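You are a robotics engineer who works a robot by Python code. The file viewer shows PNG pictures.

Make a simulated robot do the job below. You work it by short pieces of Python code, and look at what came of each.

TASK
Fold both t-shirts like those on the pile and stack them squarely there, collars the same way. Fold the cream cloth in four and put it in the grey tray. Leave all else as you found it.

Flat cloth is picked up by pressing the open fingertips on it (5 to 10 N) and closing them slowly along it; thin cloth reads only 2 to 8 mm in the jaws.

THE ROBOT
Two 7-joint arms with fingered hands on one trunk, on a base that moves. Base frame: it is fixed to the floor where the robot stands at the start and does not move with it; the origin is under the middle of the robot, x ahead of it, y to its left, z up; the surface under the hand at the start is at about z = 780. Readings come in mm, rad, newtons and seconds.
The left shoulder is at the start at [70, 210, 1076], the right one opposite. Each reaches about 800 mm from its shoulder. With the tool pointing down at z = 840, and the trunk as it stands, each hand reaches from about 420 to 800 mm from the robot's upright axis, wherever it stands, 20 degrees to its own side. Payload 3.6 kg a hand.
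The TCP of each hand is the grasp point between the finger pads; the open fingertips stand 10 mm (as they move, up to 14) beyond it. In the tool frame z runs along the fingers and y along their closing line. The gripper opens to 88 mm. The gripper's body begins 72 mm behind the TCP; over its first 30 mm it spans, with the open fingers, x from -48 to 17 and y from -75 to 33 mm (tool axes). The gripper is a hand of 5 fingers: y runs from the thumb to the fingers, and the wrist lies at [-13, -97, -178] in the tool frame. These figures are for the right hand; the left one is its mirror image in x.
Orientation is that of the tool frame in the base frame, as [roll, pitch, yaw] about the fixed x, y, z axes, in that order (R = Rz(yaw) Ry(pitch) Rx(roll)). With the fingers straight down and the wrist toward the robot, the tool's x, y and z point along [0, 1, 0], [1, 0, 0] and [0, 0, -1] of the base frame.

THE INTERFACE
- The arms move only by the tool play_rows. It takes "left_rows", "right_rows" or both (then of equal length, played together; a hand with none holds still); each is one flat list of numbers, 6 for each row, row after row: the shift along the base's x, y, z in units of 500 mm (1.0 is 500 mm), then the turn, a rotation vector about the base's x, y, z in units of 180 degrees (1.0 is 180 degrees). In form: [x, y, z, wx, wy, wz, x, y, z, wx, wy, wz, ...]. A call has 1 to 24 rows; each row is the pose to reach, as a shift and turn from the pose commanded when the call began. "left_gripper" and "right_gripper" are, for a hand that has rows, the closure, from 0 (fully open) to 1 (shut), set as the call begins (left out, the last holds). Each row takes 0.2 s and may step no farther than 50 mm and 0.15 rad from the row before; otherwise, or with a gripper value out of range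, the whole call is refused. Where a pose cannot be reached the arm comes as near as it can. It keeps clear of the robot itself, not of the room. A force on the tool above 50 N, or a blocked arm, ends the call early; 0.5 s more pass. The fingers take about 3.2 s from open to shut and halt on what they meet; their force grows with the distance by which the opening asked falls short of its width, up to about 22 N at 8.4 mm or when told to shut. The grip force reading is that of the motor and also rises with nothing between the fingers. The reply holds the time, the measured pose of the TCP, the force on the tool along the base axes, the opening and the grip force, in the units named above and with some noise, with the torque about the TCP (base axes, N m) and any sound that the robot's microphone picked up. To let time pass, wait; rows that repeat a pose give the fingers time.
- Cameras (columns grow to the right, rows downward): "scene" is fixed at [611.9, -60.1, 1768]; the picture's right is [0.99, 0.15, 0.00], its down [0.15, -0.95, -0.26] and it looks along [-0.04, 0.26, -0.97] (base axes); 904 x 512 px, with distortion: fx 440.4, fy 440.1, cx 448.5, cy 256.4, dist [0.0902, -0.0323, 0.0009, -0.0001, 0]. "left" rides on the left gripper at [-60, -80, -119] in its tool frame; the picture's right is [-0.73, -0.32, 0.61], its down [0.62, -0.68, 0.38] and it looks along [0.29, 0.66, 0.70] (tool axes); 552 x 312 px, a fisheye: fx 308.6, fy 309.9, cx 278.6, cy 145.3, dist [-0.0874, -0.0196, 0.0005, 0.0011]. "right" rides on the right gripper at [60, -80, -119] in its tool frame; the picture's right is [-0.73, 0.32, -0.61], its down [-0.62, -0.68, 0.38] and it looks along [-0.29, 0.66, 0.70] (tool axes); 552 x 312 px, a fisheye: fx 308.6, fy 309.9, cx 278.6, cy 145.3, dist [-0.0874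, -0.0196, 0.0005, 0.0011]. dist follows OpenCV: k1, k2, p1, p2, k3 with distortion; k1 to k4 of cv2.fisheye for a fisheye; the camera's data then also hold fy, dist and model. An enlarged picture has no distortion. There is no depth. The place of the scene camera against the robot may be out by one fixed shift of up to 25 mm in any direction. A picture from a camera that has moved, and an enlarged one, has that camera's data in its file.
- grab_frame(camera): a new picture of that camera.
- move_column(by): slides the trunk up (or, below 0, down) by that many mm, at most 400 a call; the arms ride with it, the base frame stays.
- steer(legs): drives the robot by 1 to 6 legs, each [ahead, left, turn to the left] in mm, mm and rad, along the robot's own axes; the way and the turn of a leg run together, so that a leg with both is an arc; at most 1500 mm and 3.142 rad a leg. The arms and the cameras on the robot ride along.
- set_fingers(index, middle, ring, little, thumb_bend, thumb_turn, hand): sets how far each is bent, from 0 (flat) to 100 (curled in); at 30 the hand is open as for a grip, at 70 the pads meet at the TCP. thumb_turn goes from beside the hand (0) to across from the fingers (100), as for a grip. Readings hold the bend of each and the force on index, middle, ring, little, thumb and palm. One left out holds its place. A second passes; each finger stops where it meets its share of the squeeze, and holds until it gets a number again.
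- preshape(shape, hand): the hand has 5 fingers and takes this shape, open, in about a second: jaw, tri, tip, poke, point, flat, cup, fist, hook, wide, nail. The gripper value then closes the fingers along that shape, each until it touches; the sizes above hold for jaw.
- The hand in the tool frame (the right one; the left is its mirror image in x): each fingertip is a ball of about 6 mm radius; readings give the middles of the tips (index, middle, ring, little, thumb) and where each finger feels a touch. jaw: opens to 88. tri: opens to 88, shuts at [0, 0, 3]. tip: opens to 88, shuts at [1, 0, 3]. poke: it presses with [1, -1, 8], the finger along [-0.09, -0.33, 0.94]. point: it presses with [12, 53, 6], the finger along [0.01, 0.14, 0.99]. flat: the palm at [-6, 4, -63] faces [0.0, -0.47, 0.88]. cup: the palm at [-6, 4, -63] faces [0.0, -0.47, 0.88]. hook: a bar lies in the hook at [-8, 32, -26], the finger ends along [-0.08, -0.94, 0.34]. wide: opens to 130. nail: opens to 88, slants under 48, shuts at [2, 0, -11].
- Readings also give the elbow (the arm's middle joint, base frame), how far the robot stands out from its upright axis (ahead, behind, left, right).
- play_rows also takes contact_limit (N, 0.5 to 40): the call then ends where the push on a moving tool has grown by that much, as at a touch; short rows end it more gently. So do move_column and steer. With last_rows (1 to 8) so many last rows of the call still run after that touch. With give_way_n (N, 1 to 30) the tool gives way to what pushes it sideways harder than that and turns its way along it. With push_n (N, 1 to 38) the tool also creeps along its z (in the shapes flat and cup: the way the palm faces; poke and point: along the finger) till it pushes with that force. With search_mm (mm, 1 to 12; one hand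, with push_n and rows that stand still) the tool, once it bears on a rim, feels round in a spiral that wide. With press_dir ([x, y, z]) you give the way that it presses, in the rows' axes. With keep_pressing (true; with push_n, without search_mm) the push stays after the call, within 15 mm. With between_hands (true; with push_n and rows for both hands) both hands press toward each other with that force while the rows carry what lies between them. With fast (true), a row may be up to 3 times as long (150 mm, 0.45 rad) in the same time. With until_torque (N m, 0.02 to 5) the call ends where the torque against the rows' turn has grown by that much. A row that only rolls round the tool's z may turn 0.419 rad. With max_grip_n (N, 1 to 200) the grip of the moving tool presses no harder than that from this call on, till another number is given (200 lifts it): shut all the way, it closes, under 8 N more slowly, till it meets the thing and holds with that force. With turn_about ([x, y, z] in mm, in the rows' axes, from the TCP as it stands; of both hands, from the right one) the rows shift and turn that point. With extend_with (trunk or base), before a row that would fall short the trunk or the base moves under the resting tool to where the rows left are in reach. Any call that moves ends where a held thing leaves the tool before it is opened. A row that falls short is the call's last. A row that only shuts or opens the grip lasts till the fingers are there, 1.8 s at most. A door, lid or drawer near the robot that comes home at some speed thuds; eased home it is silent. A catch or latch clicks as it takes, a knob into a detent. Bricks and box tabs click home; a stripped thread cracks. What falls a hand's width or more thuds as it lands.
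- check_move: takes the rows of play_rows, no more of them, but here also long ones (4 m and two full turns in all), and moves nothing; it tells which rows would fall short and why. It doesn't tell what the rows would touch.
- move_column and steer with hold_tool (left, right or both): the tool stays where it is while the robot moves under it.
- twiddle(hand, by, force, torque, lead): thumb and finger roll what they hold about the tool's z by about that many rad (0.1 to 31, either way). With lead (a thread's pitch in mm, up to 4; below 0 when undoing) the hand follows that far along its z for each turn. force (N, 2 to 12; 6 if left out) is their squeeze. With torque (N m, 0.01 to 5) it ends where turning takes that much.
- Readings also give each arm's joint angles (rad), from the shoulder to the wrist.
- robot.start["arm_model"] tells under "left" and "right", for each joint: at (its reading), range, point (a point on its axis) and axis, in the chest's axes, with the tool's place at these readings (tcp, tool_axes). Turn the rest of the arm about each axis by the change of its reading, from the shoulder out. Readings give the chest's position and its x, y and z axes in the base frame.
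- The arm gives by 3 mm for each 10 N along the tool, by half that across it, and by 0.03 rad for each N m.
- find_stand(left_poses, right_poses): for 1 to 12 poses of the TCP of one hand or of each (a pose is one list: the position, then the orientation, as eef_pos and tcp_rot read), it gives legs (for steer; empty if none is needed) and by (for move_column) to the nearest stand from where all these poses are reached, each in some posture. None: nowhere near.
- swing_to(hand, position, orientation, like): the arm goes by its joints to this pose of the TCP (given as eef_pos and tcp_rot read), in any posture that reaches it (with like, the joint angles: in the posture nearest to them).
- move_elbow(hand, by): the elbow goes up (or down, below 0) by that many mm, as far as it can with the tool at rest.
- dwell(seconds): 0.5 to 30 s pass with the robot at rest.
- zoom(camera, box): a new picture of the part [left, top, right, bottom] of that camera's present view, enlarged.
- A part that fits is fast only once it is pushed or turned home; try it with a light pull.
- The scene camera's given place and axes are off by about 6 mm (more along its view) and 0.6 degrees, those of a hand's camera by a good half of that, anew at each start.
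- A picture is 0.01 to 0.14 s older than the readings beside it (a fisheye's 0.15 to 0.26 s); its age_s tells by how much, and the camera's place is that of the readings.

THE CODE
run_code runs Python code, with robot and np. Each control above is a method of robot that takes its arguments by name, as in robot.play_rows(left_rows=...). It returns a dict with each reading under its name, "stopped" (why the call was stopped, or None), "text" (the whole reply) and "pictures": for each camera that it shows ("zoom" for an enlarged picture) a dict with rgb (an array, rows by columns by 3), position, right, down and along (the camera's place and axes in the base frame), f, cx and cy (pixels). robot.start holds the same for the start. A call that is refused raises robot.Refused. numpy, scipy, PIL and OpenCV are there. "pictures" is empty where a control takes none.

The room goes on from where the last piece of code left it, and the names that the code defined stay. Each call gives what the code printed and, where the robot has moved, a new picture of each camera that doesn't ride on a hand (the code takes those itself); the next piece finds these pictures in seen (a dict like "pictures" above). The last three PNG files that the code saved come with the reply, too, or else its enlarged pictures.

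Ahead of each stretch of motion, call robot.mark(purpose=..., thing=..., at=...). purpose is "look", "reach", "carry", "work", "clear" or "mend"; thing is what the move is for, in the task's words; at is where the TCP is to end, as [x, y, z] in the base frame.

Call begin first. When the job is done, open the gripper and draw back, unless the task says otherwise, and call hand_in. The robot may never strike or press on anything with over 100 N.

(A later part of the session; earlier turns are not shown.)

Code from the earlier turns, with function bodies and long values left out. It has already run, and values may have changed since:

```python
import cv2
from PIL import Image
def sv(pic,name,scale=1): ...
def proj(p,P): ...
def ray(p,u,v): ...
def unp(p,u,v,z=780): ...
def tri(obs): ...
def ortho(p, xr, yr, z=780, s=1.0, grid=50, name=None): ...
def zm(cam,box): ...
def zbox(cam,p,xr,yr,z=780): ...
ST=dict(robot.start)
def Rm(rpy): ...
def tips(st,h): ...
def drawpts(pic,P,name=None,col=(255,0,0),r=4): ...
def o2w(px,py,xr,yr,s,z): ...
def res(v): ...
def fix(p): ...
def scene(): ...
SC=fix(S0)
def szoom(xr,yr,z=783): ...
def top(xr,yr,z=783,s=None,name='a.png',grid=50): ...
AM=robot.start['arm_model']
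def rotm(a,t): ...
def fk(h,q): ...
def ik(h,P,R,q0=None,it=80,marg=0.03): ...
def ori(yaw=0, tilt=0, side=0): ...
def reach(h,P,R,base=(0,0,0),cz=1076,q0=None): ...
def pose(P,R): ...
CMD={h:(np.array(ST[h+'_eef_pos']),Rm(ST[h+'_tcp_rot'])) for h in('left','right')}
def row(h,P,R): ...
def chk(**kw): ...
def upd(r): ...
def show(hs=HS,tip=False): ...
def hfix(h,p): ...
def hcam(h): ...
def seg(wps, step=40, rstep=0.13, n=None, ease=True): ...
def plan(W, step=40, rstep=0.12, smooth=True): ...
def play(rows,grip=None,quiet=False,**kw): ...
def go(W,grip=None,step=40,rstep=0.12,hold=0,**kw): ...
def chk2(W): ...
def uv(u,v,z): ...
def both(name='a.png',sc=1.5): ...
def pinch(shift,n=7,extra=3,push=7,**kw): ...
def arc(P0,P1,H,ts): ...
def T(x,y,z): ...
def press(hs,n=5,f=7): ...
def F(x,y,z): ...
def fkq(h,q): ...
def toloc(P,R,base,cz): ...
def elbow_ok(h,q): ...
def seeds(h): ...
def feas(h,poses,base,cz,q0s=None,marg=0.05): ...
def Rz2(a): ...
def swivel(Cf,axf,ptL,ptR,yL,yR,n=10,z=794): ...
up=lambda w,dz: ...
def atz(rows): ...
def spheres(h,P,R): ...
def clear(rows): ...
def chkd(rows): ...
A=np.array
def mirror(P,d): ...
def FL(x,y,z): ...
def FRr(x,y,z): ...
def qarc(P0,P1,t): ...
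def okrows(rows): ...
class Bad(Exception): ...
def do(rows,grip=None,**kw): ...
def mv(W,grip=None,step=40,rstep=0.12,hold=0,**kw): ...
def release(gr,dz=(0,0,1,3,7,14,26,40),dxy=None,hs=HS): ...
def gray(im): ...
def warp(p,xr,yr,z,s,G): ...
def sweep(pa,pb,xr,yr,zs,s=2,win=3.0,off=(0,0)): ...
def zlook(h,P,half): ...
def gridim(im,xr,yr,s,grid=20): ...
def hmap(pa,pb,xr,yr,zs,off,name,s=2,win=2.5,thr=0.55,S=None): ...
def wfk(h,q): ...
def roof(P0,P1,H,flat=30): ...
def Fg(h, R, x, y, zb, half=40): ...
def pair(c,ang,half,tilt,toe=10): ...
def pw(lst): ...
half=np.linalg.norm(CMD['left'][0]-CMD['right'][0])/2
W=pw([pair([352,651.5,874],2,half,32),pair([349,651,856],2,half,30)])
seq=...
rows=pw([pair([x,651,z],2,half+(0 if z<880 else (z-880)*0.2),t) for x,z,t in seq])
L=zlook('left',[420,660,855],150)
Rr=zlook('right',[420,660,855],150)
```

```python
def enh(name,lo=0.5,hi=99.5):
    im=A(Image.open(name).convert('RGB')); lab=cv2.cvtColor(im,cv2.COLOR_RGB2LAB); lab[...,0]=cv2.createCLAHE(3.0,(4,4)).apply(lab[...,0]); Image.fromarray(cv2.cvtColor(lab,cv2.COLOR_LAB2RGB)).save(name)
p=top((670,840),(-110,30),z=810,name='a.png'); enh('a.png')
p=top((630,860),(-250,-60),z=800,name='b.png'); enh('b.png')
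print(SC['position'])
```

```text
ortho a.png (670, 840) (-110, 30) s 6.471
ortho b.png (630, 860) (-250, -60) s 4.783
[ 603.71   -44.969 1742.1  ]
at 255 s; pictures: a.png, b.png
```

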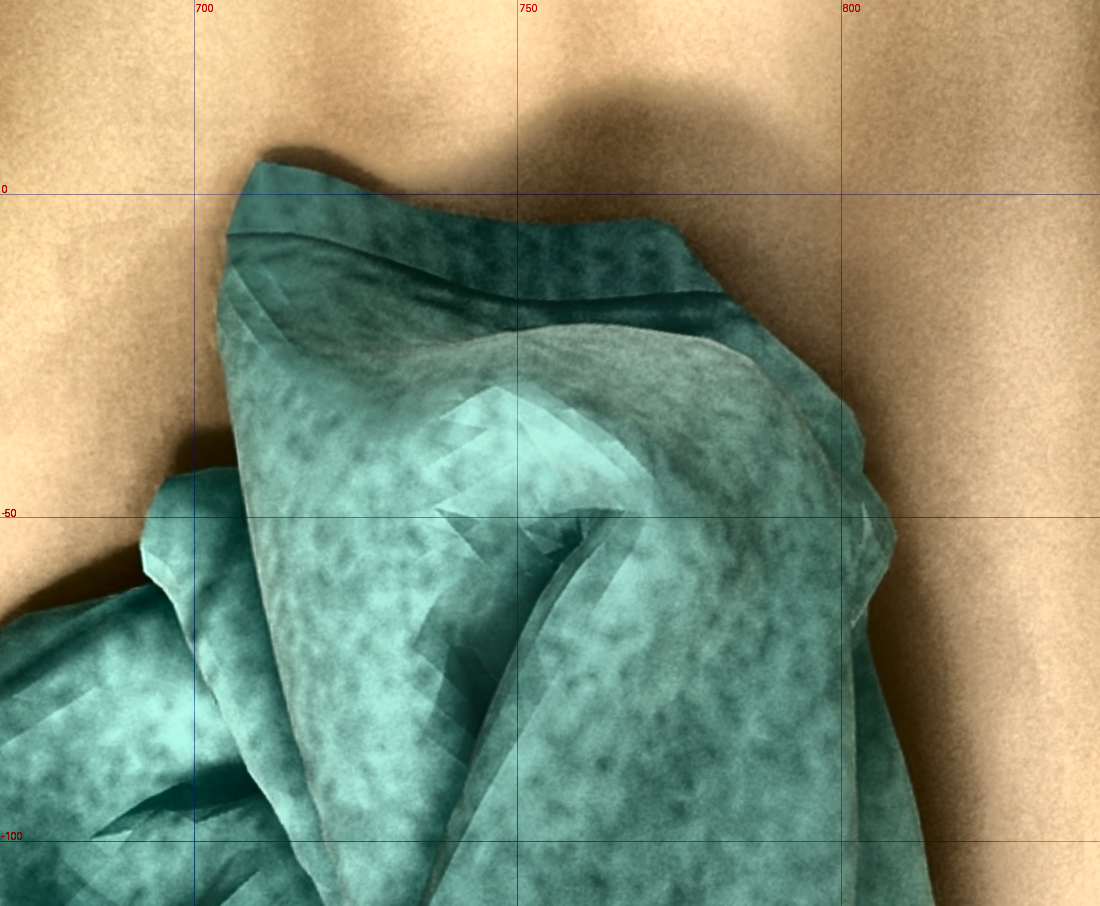

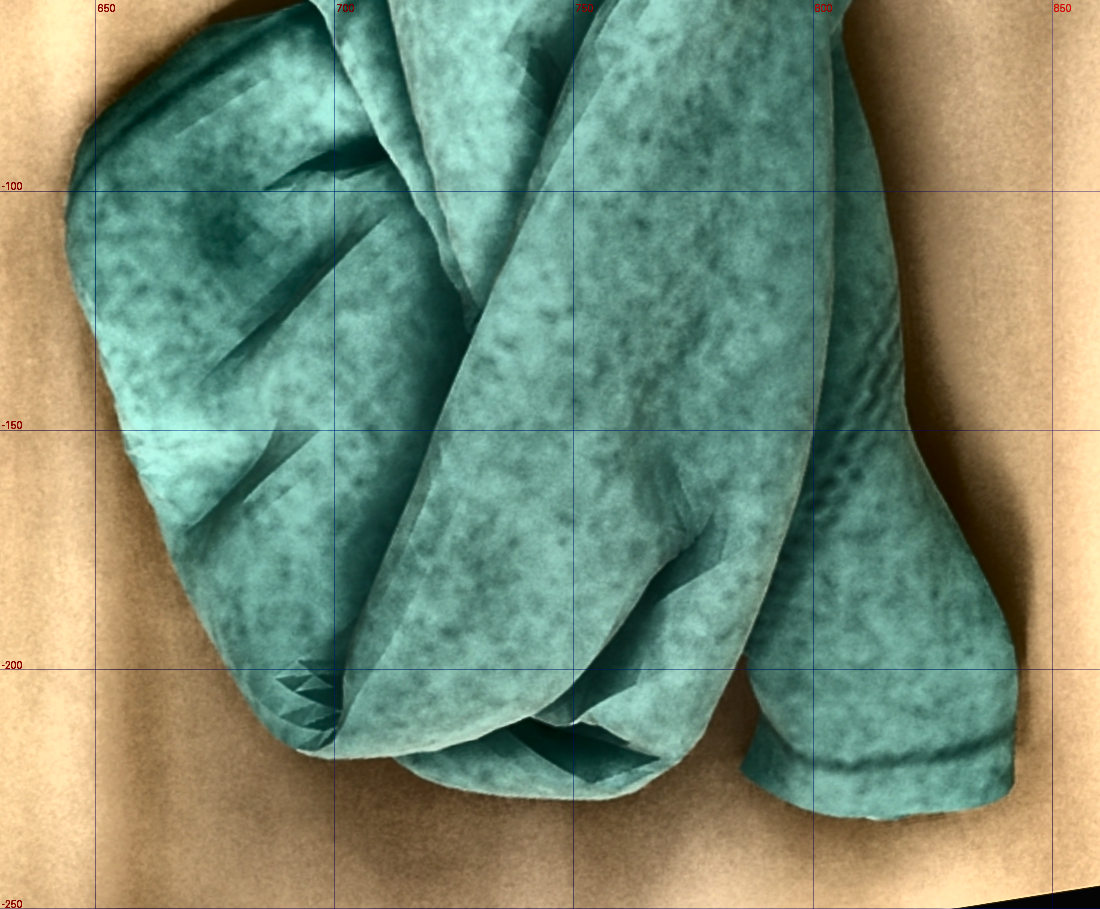

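```python
print(AM['left']['lo'].round(2),AM['left']['hi'].round(2))
ql=A(ST['left_joint angles']); qr=A(ST['right_joint angles'])
for base in [(70,80,0),(100,80,0),(70,80,-0.35),(100,100,-0.35),(100,100,-0.5),(130,120,-0.5),(130,160,-0.6),(100,60,-0.25)]:
    for cz in (1077,1020):
        out=[]
        for yaw in (-90,-110,-135):
            Q=feas('left',[(A([600,200,950.]),ori(-40)),(A([740,60,900.]),ori(yaw)),(A([765,-12,791.]),ori(yaw))],base,cz,[ql])
            out.append(None if Q is None else np.round(Q[-1],2).tolist())
        print(base,cz,out)
```

```text
[-1.15 -0.4  -2.57  0.03 -2.86 -1.41 -3.  ] [2.97 2.57 2.57 2.51 2.86 1.41 3.  ]
(70, 80, 0) 1077 [None, None, None]
(70, 80, 0) 1020 [None, None, None]
(100, 80, 0) 1077 [None, None, None]
(100, 80, 0) 1020 [None, None, None]
(70, 80, -0.35) 1077 [[1.42, 0.15, -1.89, 0.19, 2.54, -1.17, -1.39], None, None]
(70, 80, -0.35) 1020 [[1.57, 0.29, -1.97, 0.49, 2.54, -1.12, -1.25], None, None]
(100, 100, -0.35) 1077 [[1.5, 0.35, -1.93, 0.73, 2.44, -0.92, -1.16], None, None]
(100, 100, -0.35) 1020 [[1.63, 0.38, -1.98, 0.82, 2.47, -0.95, -1.09], None, None]
(100, 100, -0.5) 1077 [[1.61, 0.63, -2.1, 1.02, 2.51, -0.77, -1.12], [1.54, 0.48, -2.08, 0.68, 2.67, -1.13, -1.56], None]
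(100, 100, -0.5) 1020 [None, None, None]
(130, 120, -0.5) 1077 [None, None, None]
(130, 120, -0.5) 1020 [None, None, None]
(130, 160, -0.6) 1077 [None, None, None]
(130, 160, -0.6) 1020 [None, None, None]
(100, 60, -0.25) 1077 [[1.48, 0.25, -1.9, 0.6, 2.46, -1.01, -1.25], None, None]
(100, 60, -0.25) 1020 [[1.61, 0.29, -1.96, 0.72, 2.49, -1.03, -1.17], None, None]
at 255 s; pictures: none, as the robot has not moved
```

```python
def legto(x,y,th,frm=None):
    b=A(ST['robot x, y, heading'] if frm is None else frm,float); c,s=np.cos(b[2]),np.sin(b[2]); d=A([[c,s],[-s,c]])@(A([x,y])-b[:2]); a=th-b[2]
    if abs(a)>1e-4:
        Vm=A([[np.sin(a),-(1-np.cos(a))],[1-np.cos(a),np.sin(a)]])/a; d=np.linalg.solve(Vm,d)
    return [float(d[0]),float(d[1]),float(a)]
def goto(x,y,th,**kw):
    r=upd(robot.steer(legs=[legto(x,y,th)],**kw))
    if r['stopped']: print('STOPPED',r['stopped'])
    return r
print(legto(100,100,-0.38))
robot.mark(purpose='reach',thing='teal t-shirt',at=[760,-10,792])
r=goto(100,100,-0.38); show()
W={'left':[(A([600,70,945.]),ori(-55)),(A([715,60,925.]),ori(-80))],'right':[(A([540,-150,940.]),ori(0,10)),(A([590,-190,945.]),ori(15,15))]}
rows=plan(W); chkd(rows)
```

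```text
[322.39602288023247, -515.2840857492245, -0.394]
t 258.6 stop None base [93.9, 98.1, -0.371] chest z 1077.9
  left [518.6, 2.3, 921.5] [3.005, -0.007, 1.057] F [0.1, -1.0, 0.4] gap 36.1 gf 0.0 ff [0.1, 0.0, 0.0, 0.0, 0.0, 0.0] q [2.36, 0.45, -2.31, 2.43, 0.91, -1.03, 2.05] el [479.0, 297.0, 1267.0]
  right [462.9, -154.1, 922.1] [3.007, -0.003, 1.399] F [0.1, -0.8, 0.7] gap 35.2 gf 0.1 ff [0.0, 0.0, 0.1, 0.1, 0.0, 0.1] q [2.01, 0.82, -1.99, 2.46, 0.87, -1.23, 1.63] el [209.0, -392.0, 1164.0]
every row is in reach
rows 8 clear (np.float64(78.9), 0)
at 259 s; pictures: scene
```

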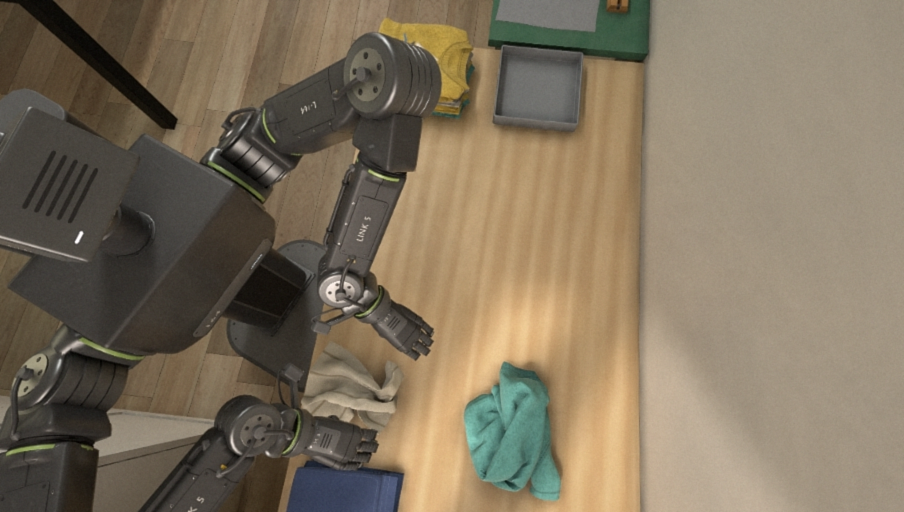

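```python
L0=zlook('left',[740,-90,800],110); R0=zlook('right',[740,-90,800],110)
r=mv({'left':[(A([600,50,935.]),ori(-55)),(A([720,50,900.]),ori(-80))]},grip={'left':0.7}); show(['left'])
L1=zlook('left',[745,-40,800],120)
def side(ps,name,hh=750):
    ims=[Image.fromarray(p['rgb']) for p in ps]; ims=[i.resize((int(i.width*hh/i.height),hh),Image.LANCZOS) for i in ims]
    Wd=Image.new('RGB',(sum(i.width for i in ims),hh)); x=0
    for i in ims: Wd.paste(i,(x,0)); x+=i.width
    Wd.save(name)
side([L0,R0],'a.png'); sv(L1,'b.png'); print(L1['rgb'].shape)
```

```text
t 260.8 stop None base [95.3, 97.5, -0.367] chest z 1078.4
  left [719.3, 53.5, 900.1] [3.135, 0.005, 0.176] F [-1.0, -0.3, 0.2] gap 25.4 gf 0.1 ff [0.1, 0.0, 0.0, 0.1, 0.0, 0.1] q [1.81, 0.79, -1.94, 1.44, 2.12, -0.82, -0.6] el [524.0, 373.0, 1124.0]
(552, 552, 3)
at 261 s; pictures: scene, a.png, b.png
```

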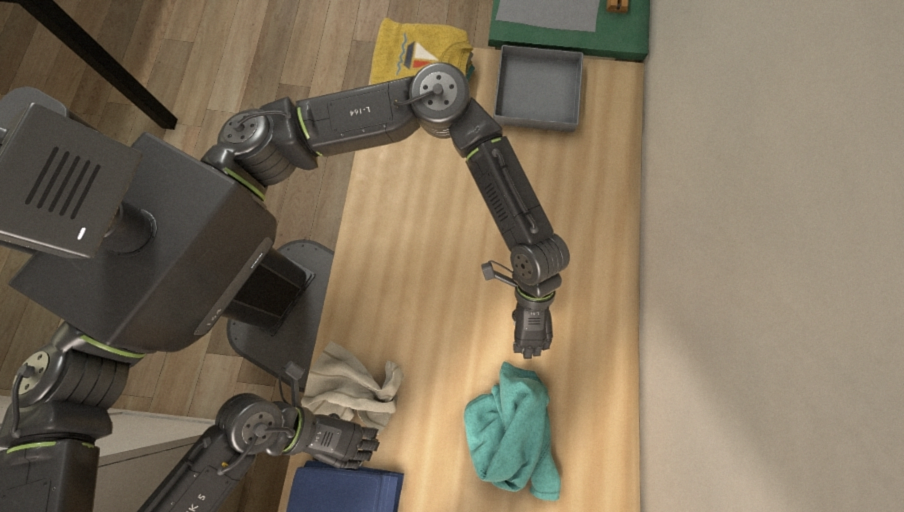

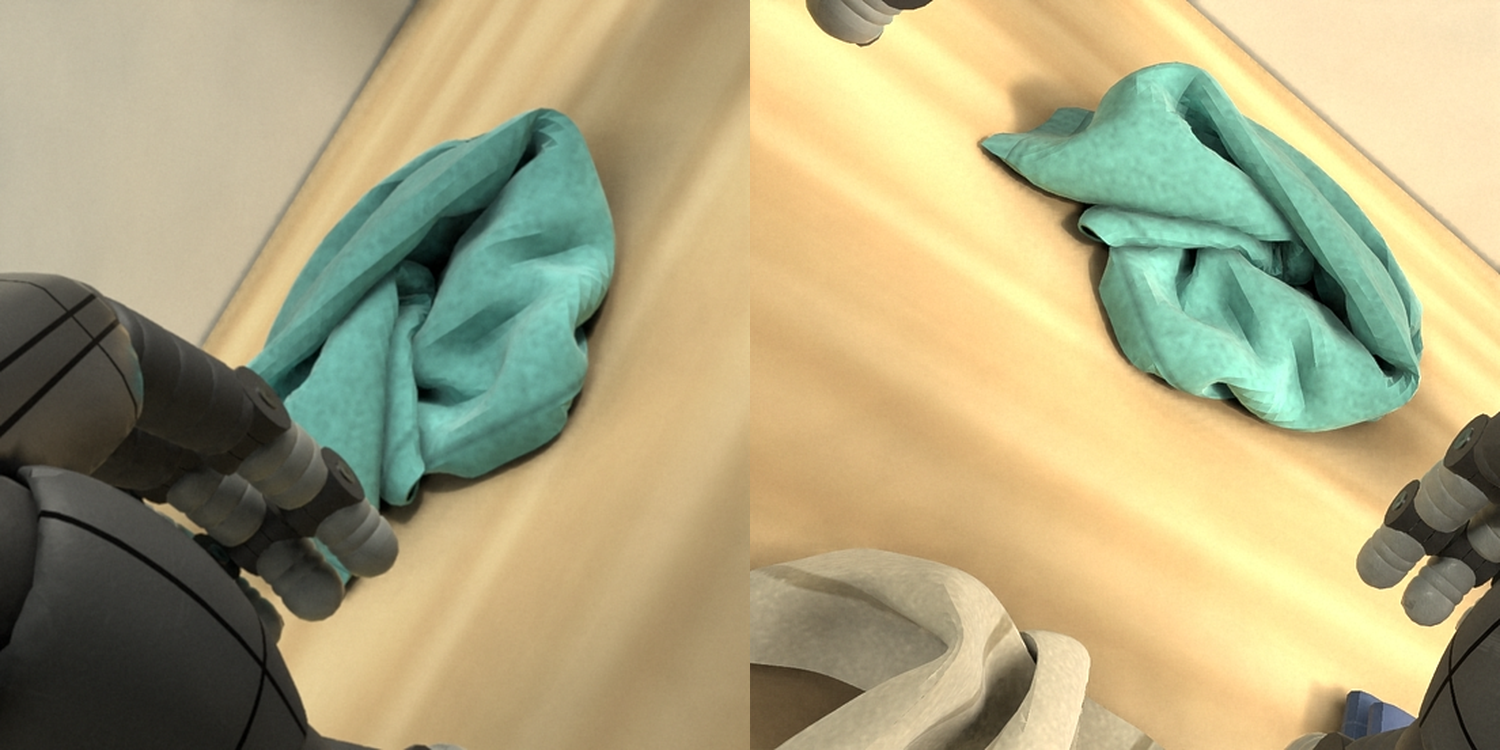

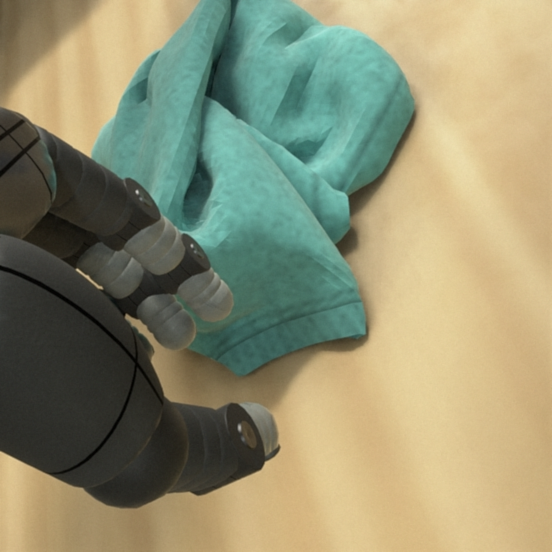

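```python
L2=zlook('left',[745,-15,795],55); R2=zlook('right',[720,-30,800],45)
side([L2,R2],'a.png'); enh('a.png')
ZS=szoom((620,870),(-250,30),800)
H=hmap(R0,ZS,(630,850),(-240,30),np.arange(778,880,1.5),(0,0),'b.png',thr=0.45)
H=hmap(L1,ZS,(680,830),(-120,30),np.arange(778,880,1.5),(0,0),'c.png',thr=0.45)
```

```text
at 261 s; pictures: a.png, b.png, c.png
```

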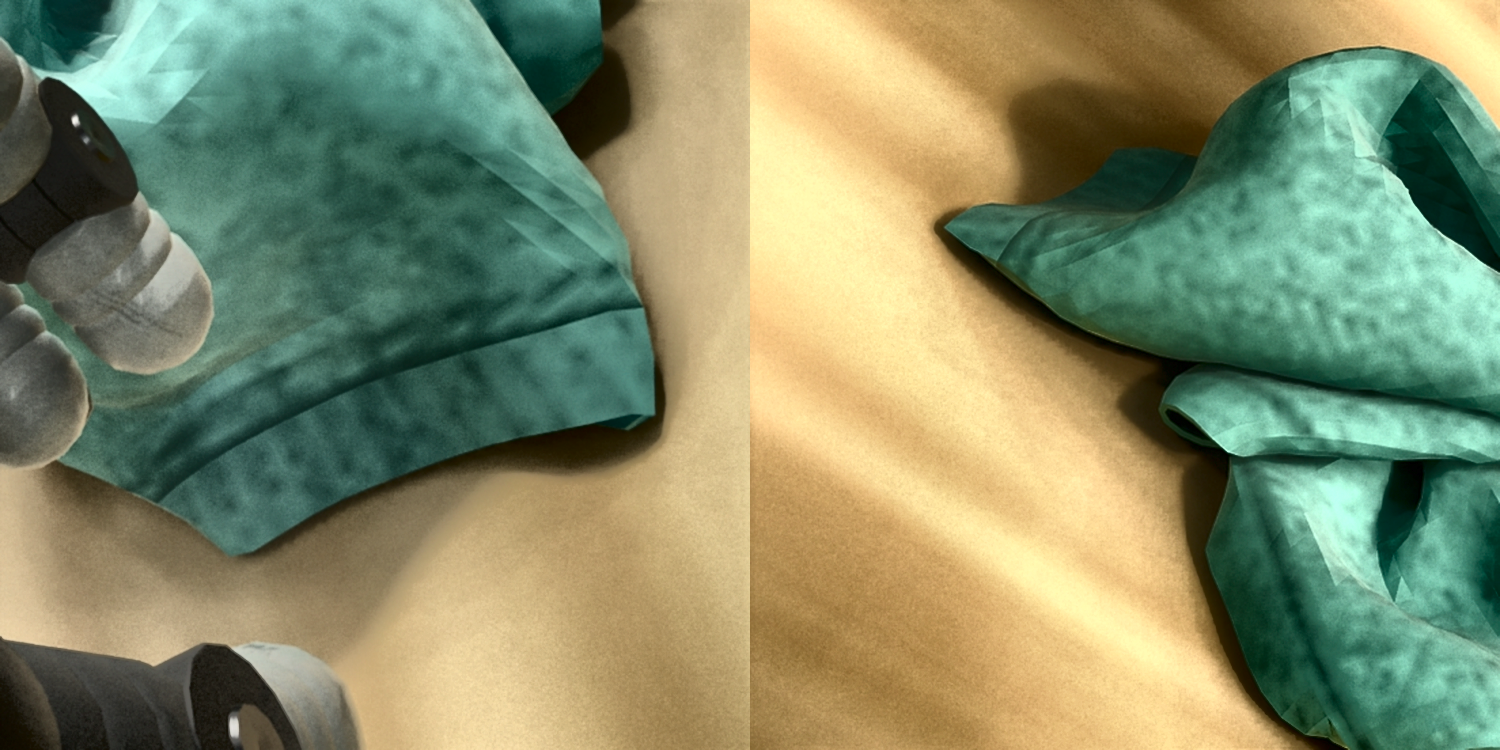

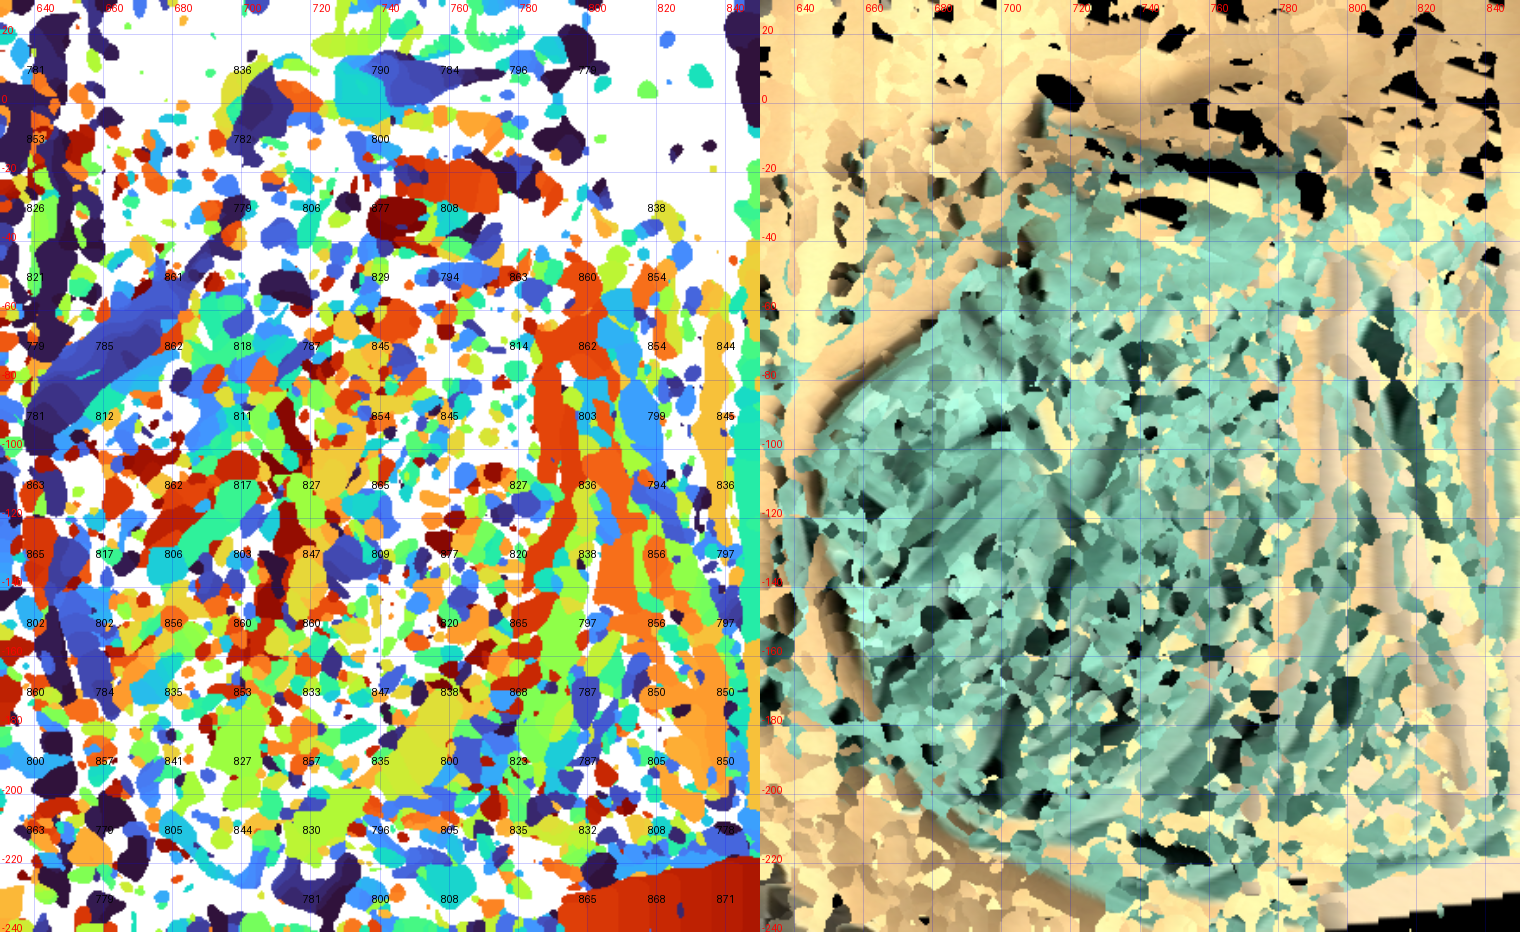

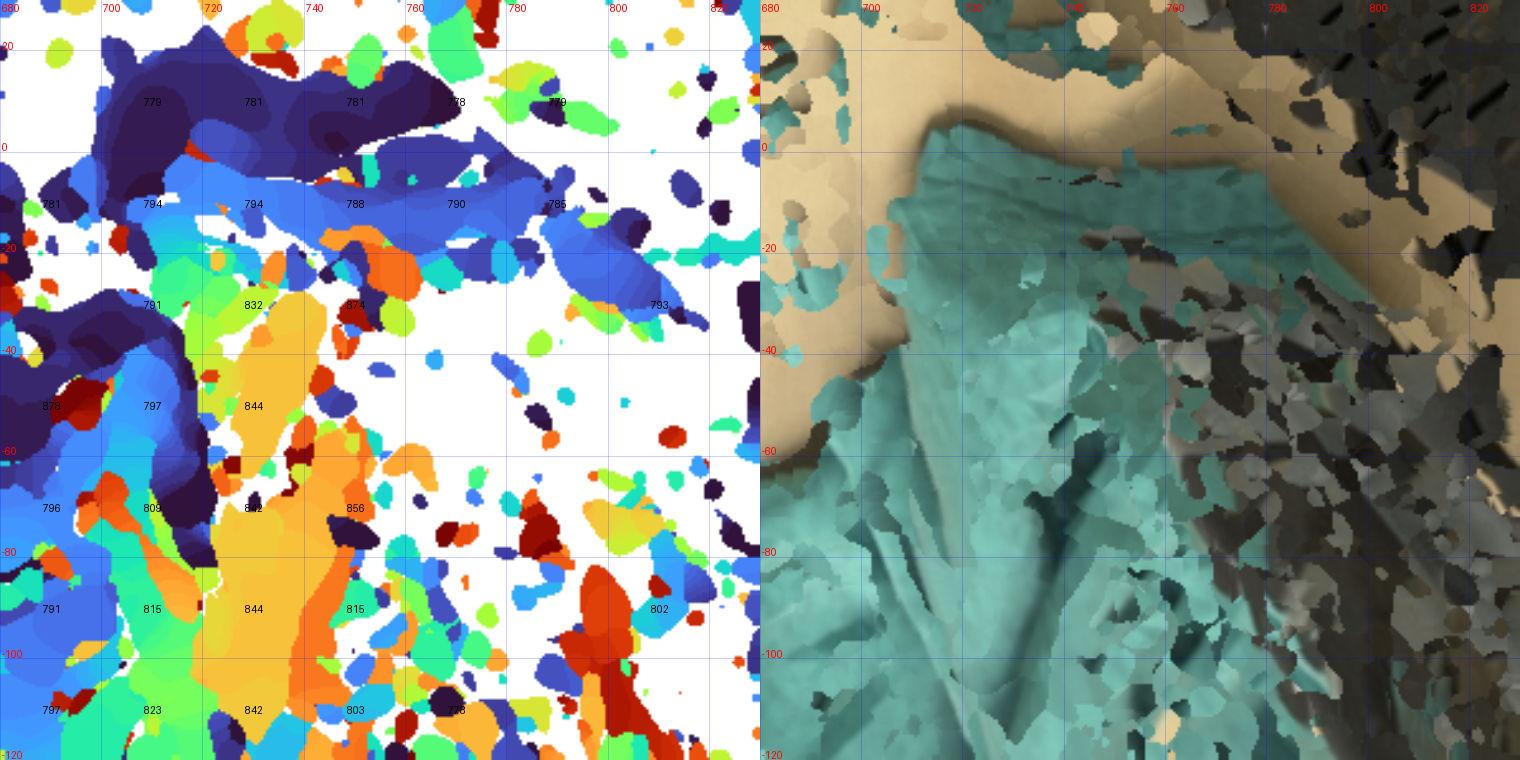

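```python
Rg=ori(-90,6)
W={'left':[(A([748,38,845.]),ori(-88,4)),(A([758,16,808.]),Rg),(A([760,-2,804.]),Rg),(A([760,-19,803.]),Rg)]}
r=mv(W,grip={'left':0.76},step=22); show(['left'],tip=True)
L2=zlook('left',CMD['left'][0],60); R2=zlook('right',[750,-25,800],45)
side([L2,R2],'a.png')
p=top((630,870),(-250,40),z=795,name='b.png')
```

```text
t 263.0 stop None base [95.3, 97.5, -0.367] chest z 1078.4
  left [761.1, -19.3, 802.7] [3.042, 0.002, 0.0] F [-1.3, 0.0, 0.6] gap 20.5 gf 0.1 ff [0.0, 0.0, 0.0, 0.0, 0.1, 0.0] q [1.44, 0.45, -1.72, 0.82, 2.31, -0.91, -1.14] el [543.0, 267.0, 1037.0]
    tips [[755.2, -35.2, 801.7], [770.3, -35.6, 801.3], [784.3, -36.1, 804.3], [796.2, -36.5, 815.2], [761.6, -2.3, 797.5]]
ortho b.png (630, 870) (-250, 40) s 3.448
at 263 s; pictures: scene, a.png, b.png
```

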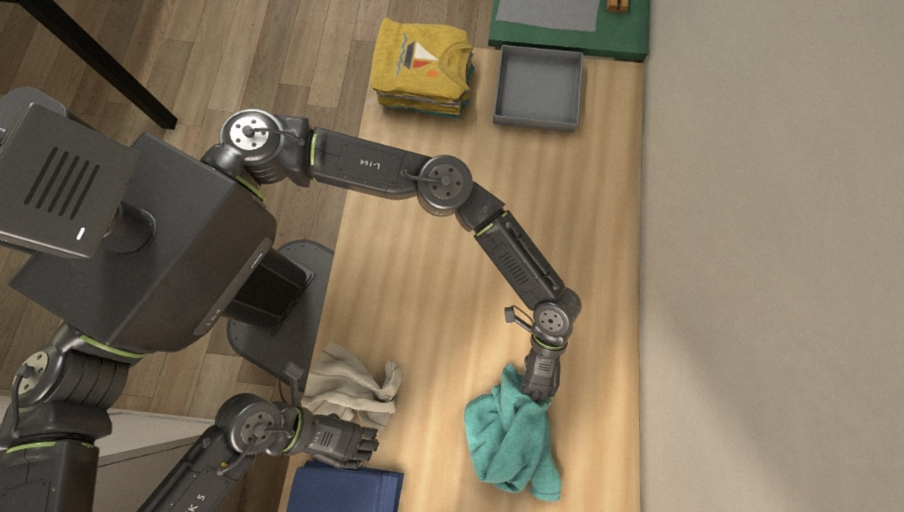

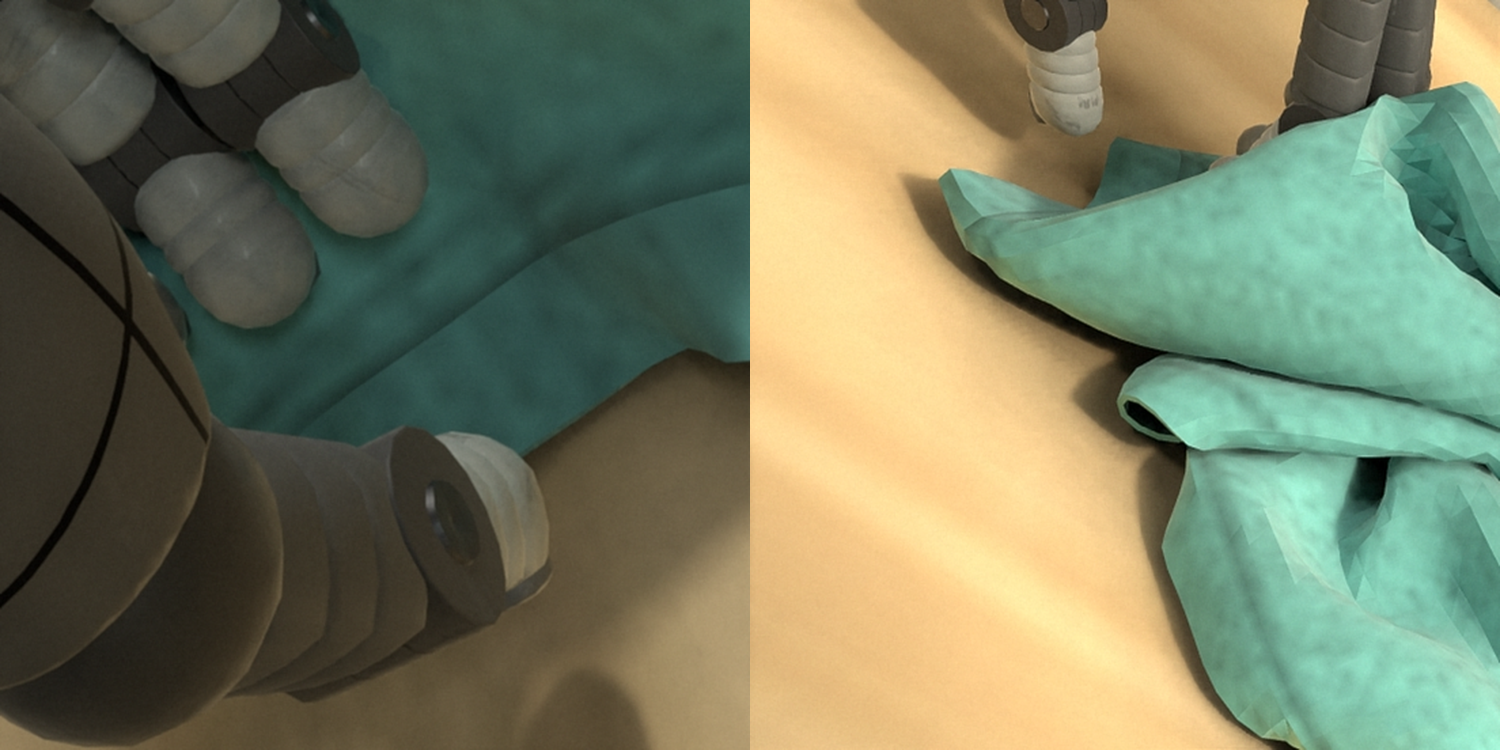

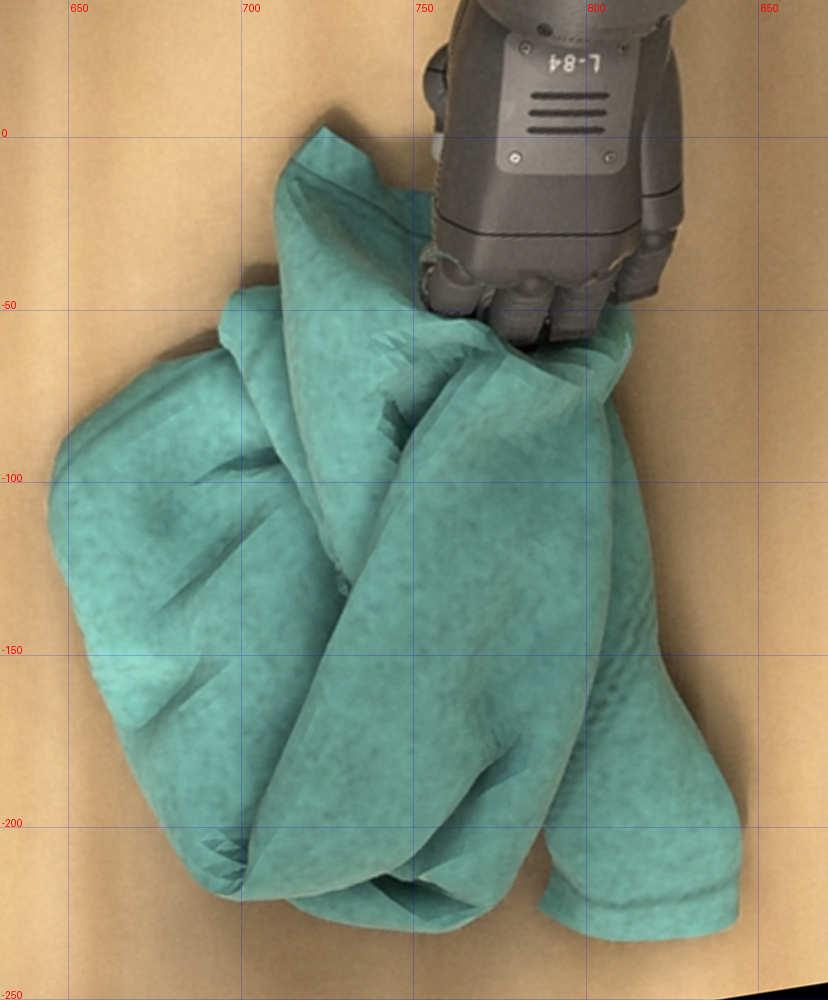

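```python
Rg=ori(-90,3)
W={'left':[(A([761,-28,813.]),Rg),(A([762,-43,813.]),Rg),(A([762,-45,800.]),Rg)]}
r=mv(W,step=12); show(['left'],tip=True)
L2=zlook('left',CMD['left'][0],60); R2=zlook('right',[750,-35,800],45)
side([L2,R2],'a.png')
p=top((630,870),(-250,40),z=795,name='b.png')
```

```text
t 265.0 stop None base [95.3, 97.5, -0.367] chest z 1078.4
  left [762.8, -46.3, 799.8] [3.087, -0.004, -0.001] F [-0.5, -0.5, 0.9] gap 20.4 gf 0.1 ff [0.0, 0.0, 0.0, 0.1, 0.0, 0.0] q [1.44, 0.33, -1.72, 0.68, 2.28, -0.94, -1.12] el [540.0, 229.0, 1035.0]
    tips [[756.9, -62.1, 798.0], [772.0, -62.5, 797.7], [786.0, -63.2, 800.8], [797.8, -64.1, 811.7], [763.3, -29.1, 795.4]]
ortho b.png (630, 870) (-250, 40) s 3.448
at 265 s; pictures: scene, a.png, b.png
```

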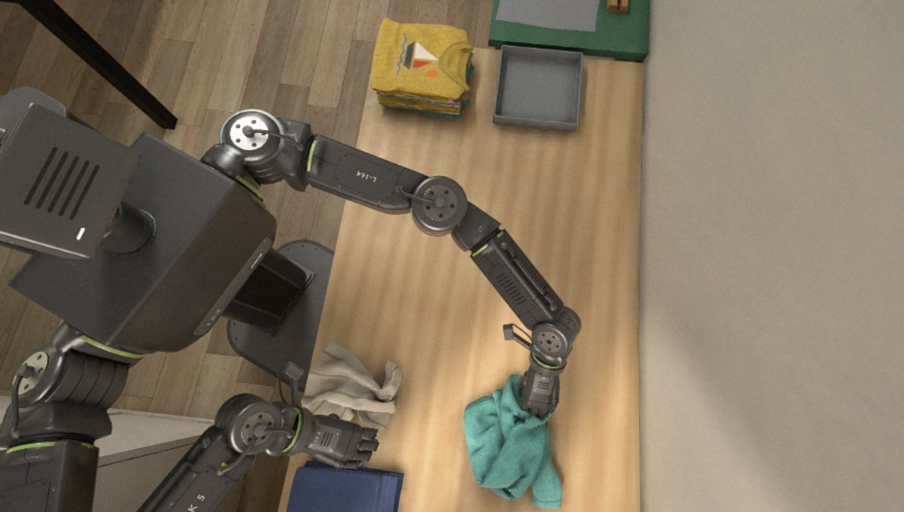

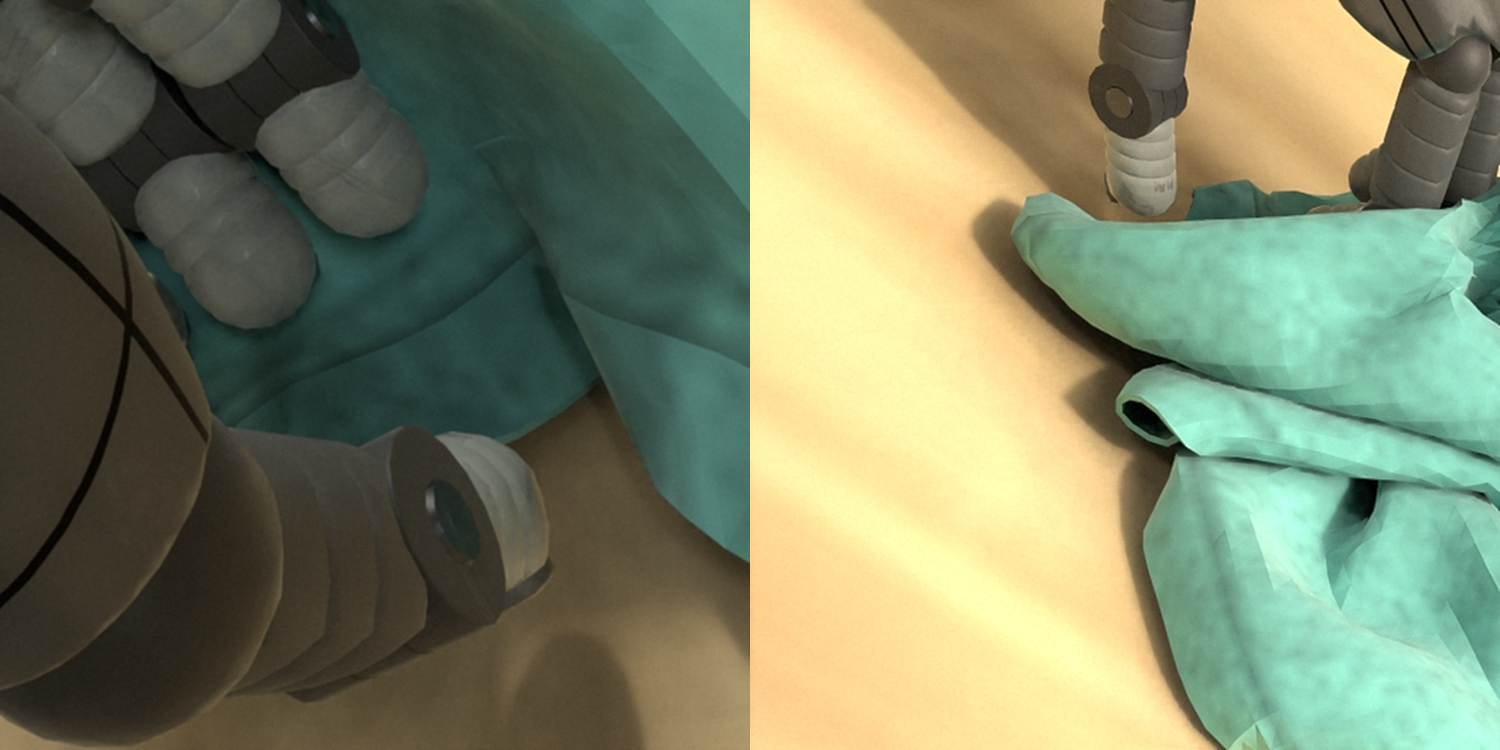

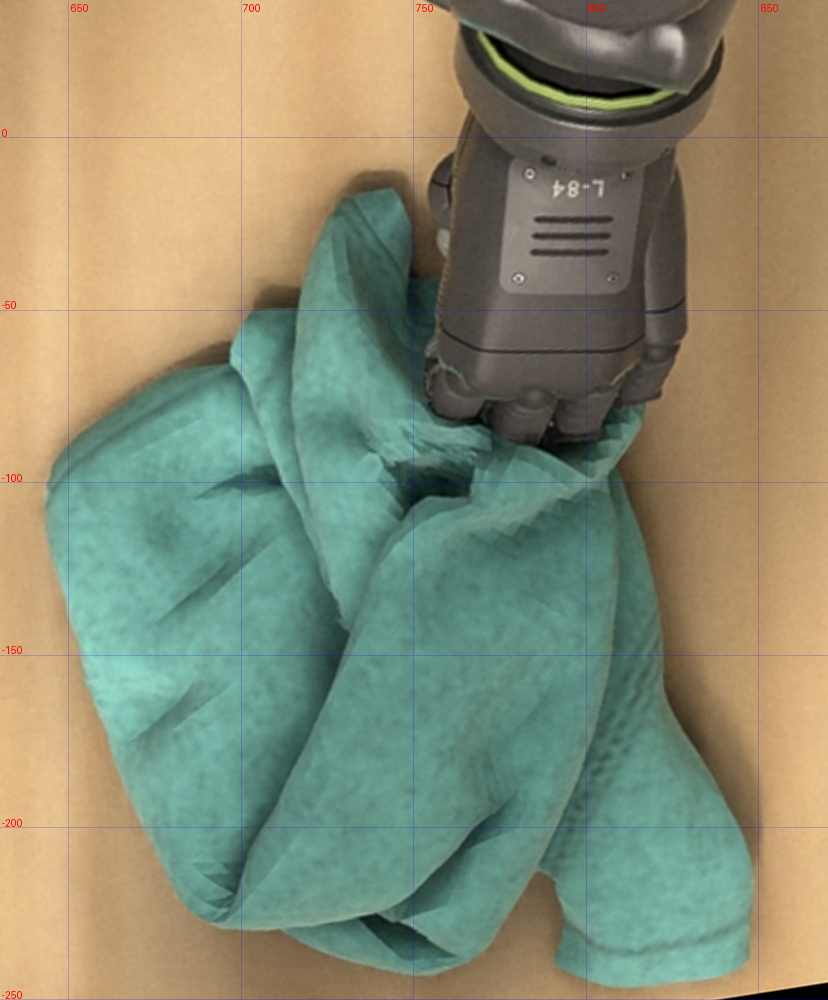

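```python
r=play({'left':[(A([762,-47,797.]),ori(-90,1)),(A([762,-48,794.]),ori(-90,0))]},quiet=True)
press(['left'],4,7); show(['left'],tip=True)
r=pinch({'left':[0,4,0]},n=5,extra=3); show(['left'],tip=True)
L2=zlook('left',CMD['left'][0],60)
robot.mark(purpose='carry',thing='teal t-shirt',at=[740,-40,880])
P0=CMD['left'][0].copy()
r=mv({'left':[(P0+[0,0,12],ori(-90)),(P0+[-3,0,45],ori(-90))]},step=12); show(['left'])
L3=zlook('left',CMD['left'][0],80); R2=zlook('right',[750,-50,820],60)
side([L2,L3,R2],'a.png',560)
```

```text
t 266.9 stop None base [95.3, 97.5, -0.367] chest z 1078.5
  left [762.0, -48.3, 792.8] [3.142, -0.004, -0.002] F [-1.2, 0.5, 5.9] gap 18.9 gf 0.1 ff [0.0, 0.1, 0.0, 0.1, 0.1, 0.1] q [1.44, 0.27, -1.74, 0.61, 2.25, -0.98, -1.11] el [537.0, 213.0, 1034.0]
    tips [[757.1, -63.4, 789.0], [770.2, -64.6, 789.2], [785.2, -65.2, 792.9], [797.0, -66.8, 803.7], [762.5, -30.9, 789.3]]
t 269.8 stop None base [95.3, 97.5, -0.367] chest z 1078.4
  left [761.6, -45.5, 791.2] [-3.14, -0.005, -0.002] F [-0.6, -2.2, 6.4] gap 0.0 gf 21.9 ff [0.0, 0.0, 0.0, 0.0, 0.0, 0.1] q [1.44, 0.29, -1.74, 0.63, 2.24, -0.97, -1.1] el [538.0, 217.0, 1034.0]
    tips [[756.0, -44.1, 789.0], [770.6, -44.4, 788.3], [784.4, -43.2, 790.7], [797.9, -46.6, 801.5], [762.4, -47.3, 789.0]]
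t 271.2 stop None base [95.3, 97.5, -0.367] chest z 1078.4
  left [758.3, -43.8, 833.6] [-3.14, 0.003, 0.007] F [-0.7, -0.7, -0.2] gap 0.0 gf 4.4 ff [0.1, 0.1, 0.0, 0.0, 0.0, 0.0] q [1.52, 0.35, -1.74, 0.77, 2.2, -0.99, -0.99] el [543.0, 236.0, 1058.0]
at 272 s; pictures: scene, a.png
```

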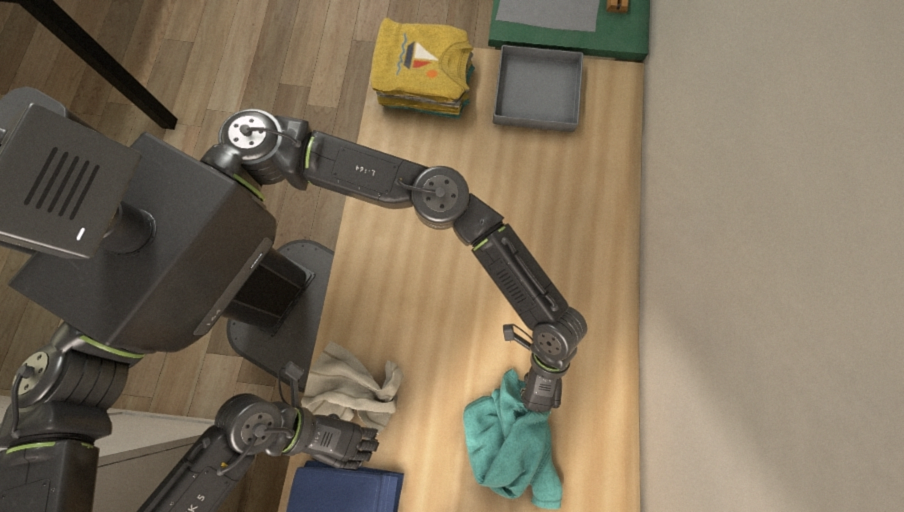

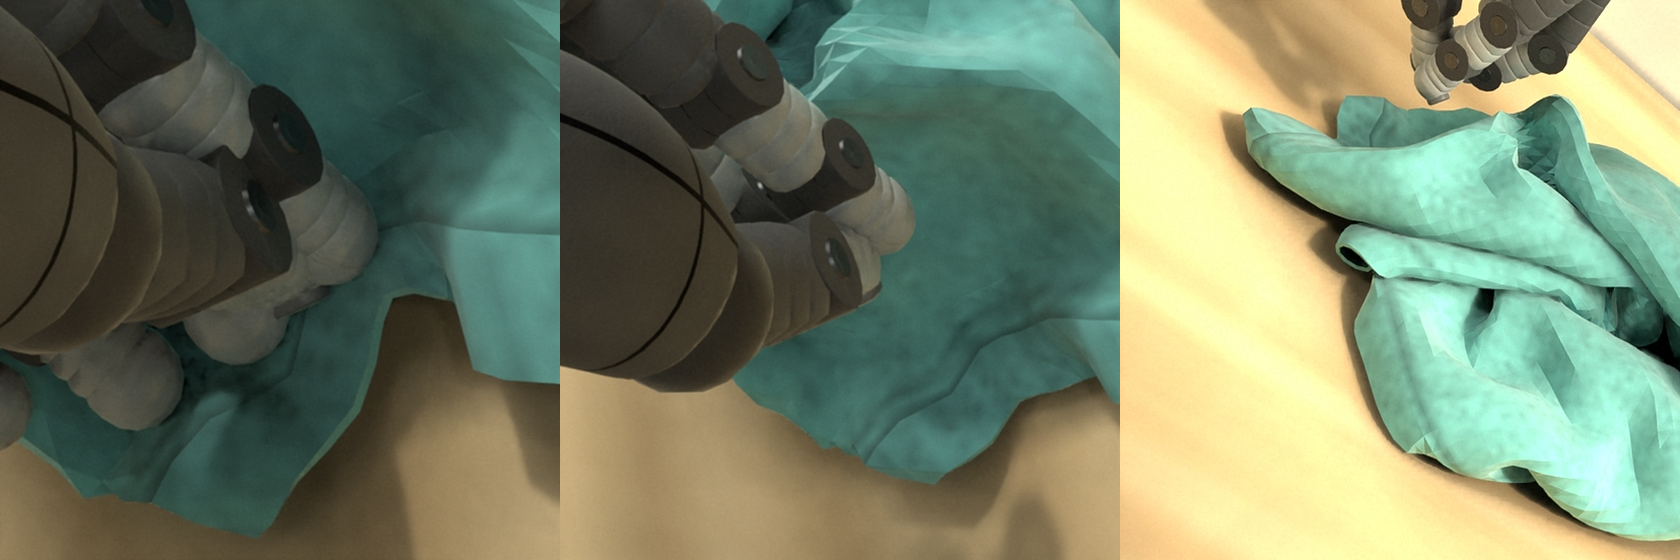

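```python
show(['left'],tip=True)
L3=zlook('left',[760,-40,795],90); R2=zlook('right',[750,-50,810],50)
a=ortho(L3,(700,830),(-110,20),792,5.5,10); 
side([{'rgb':A(a)},R2],'a.png',715)
p=top((630,870),(-250,40),z=795,name='b.png')
```

```text
t 271.2 stop None base [95.3, 97.5, -0.367] chest z 1078.4
  left [758.3, -43.8, 833.6] [-3.14, 0.003, 0.007] F [-0.7, -0.7, -0.2] gap 0.0 gf 4.4 ff [0.1, 0.1, 0.0, 0.0, 0.0, 0.0] q [1.52, 0.35, -1.74, 0.77, 2.2, -0.99, -0.99] el [543.0, 236.0, 1058.0]
    tips [[752.2, -46.8, 829.8], [767.7, -44.4, 830.0], [782.1, -45.1, 833.1], [794.4, -45.7, 844.4], [758.5, -44.0, 831.2]]
ortho b.png (630, 870) (-250, 40) s 3.448
at 272 s; pictures: a.png, b.png
```

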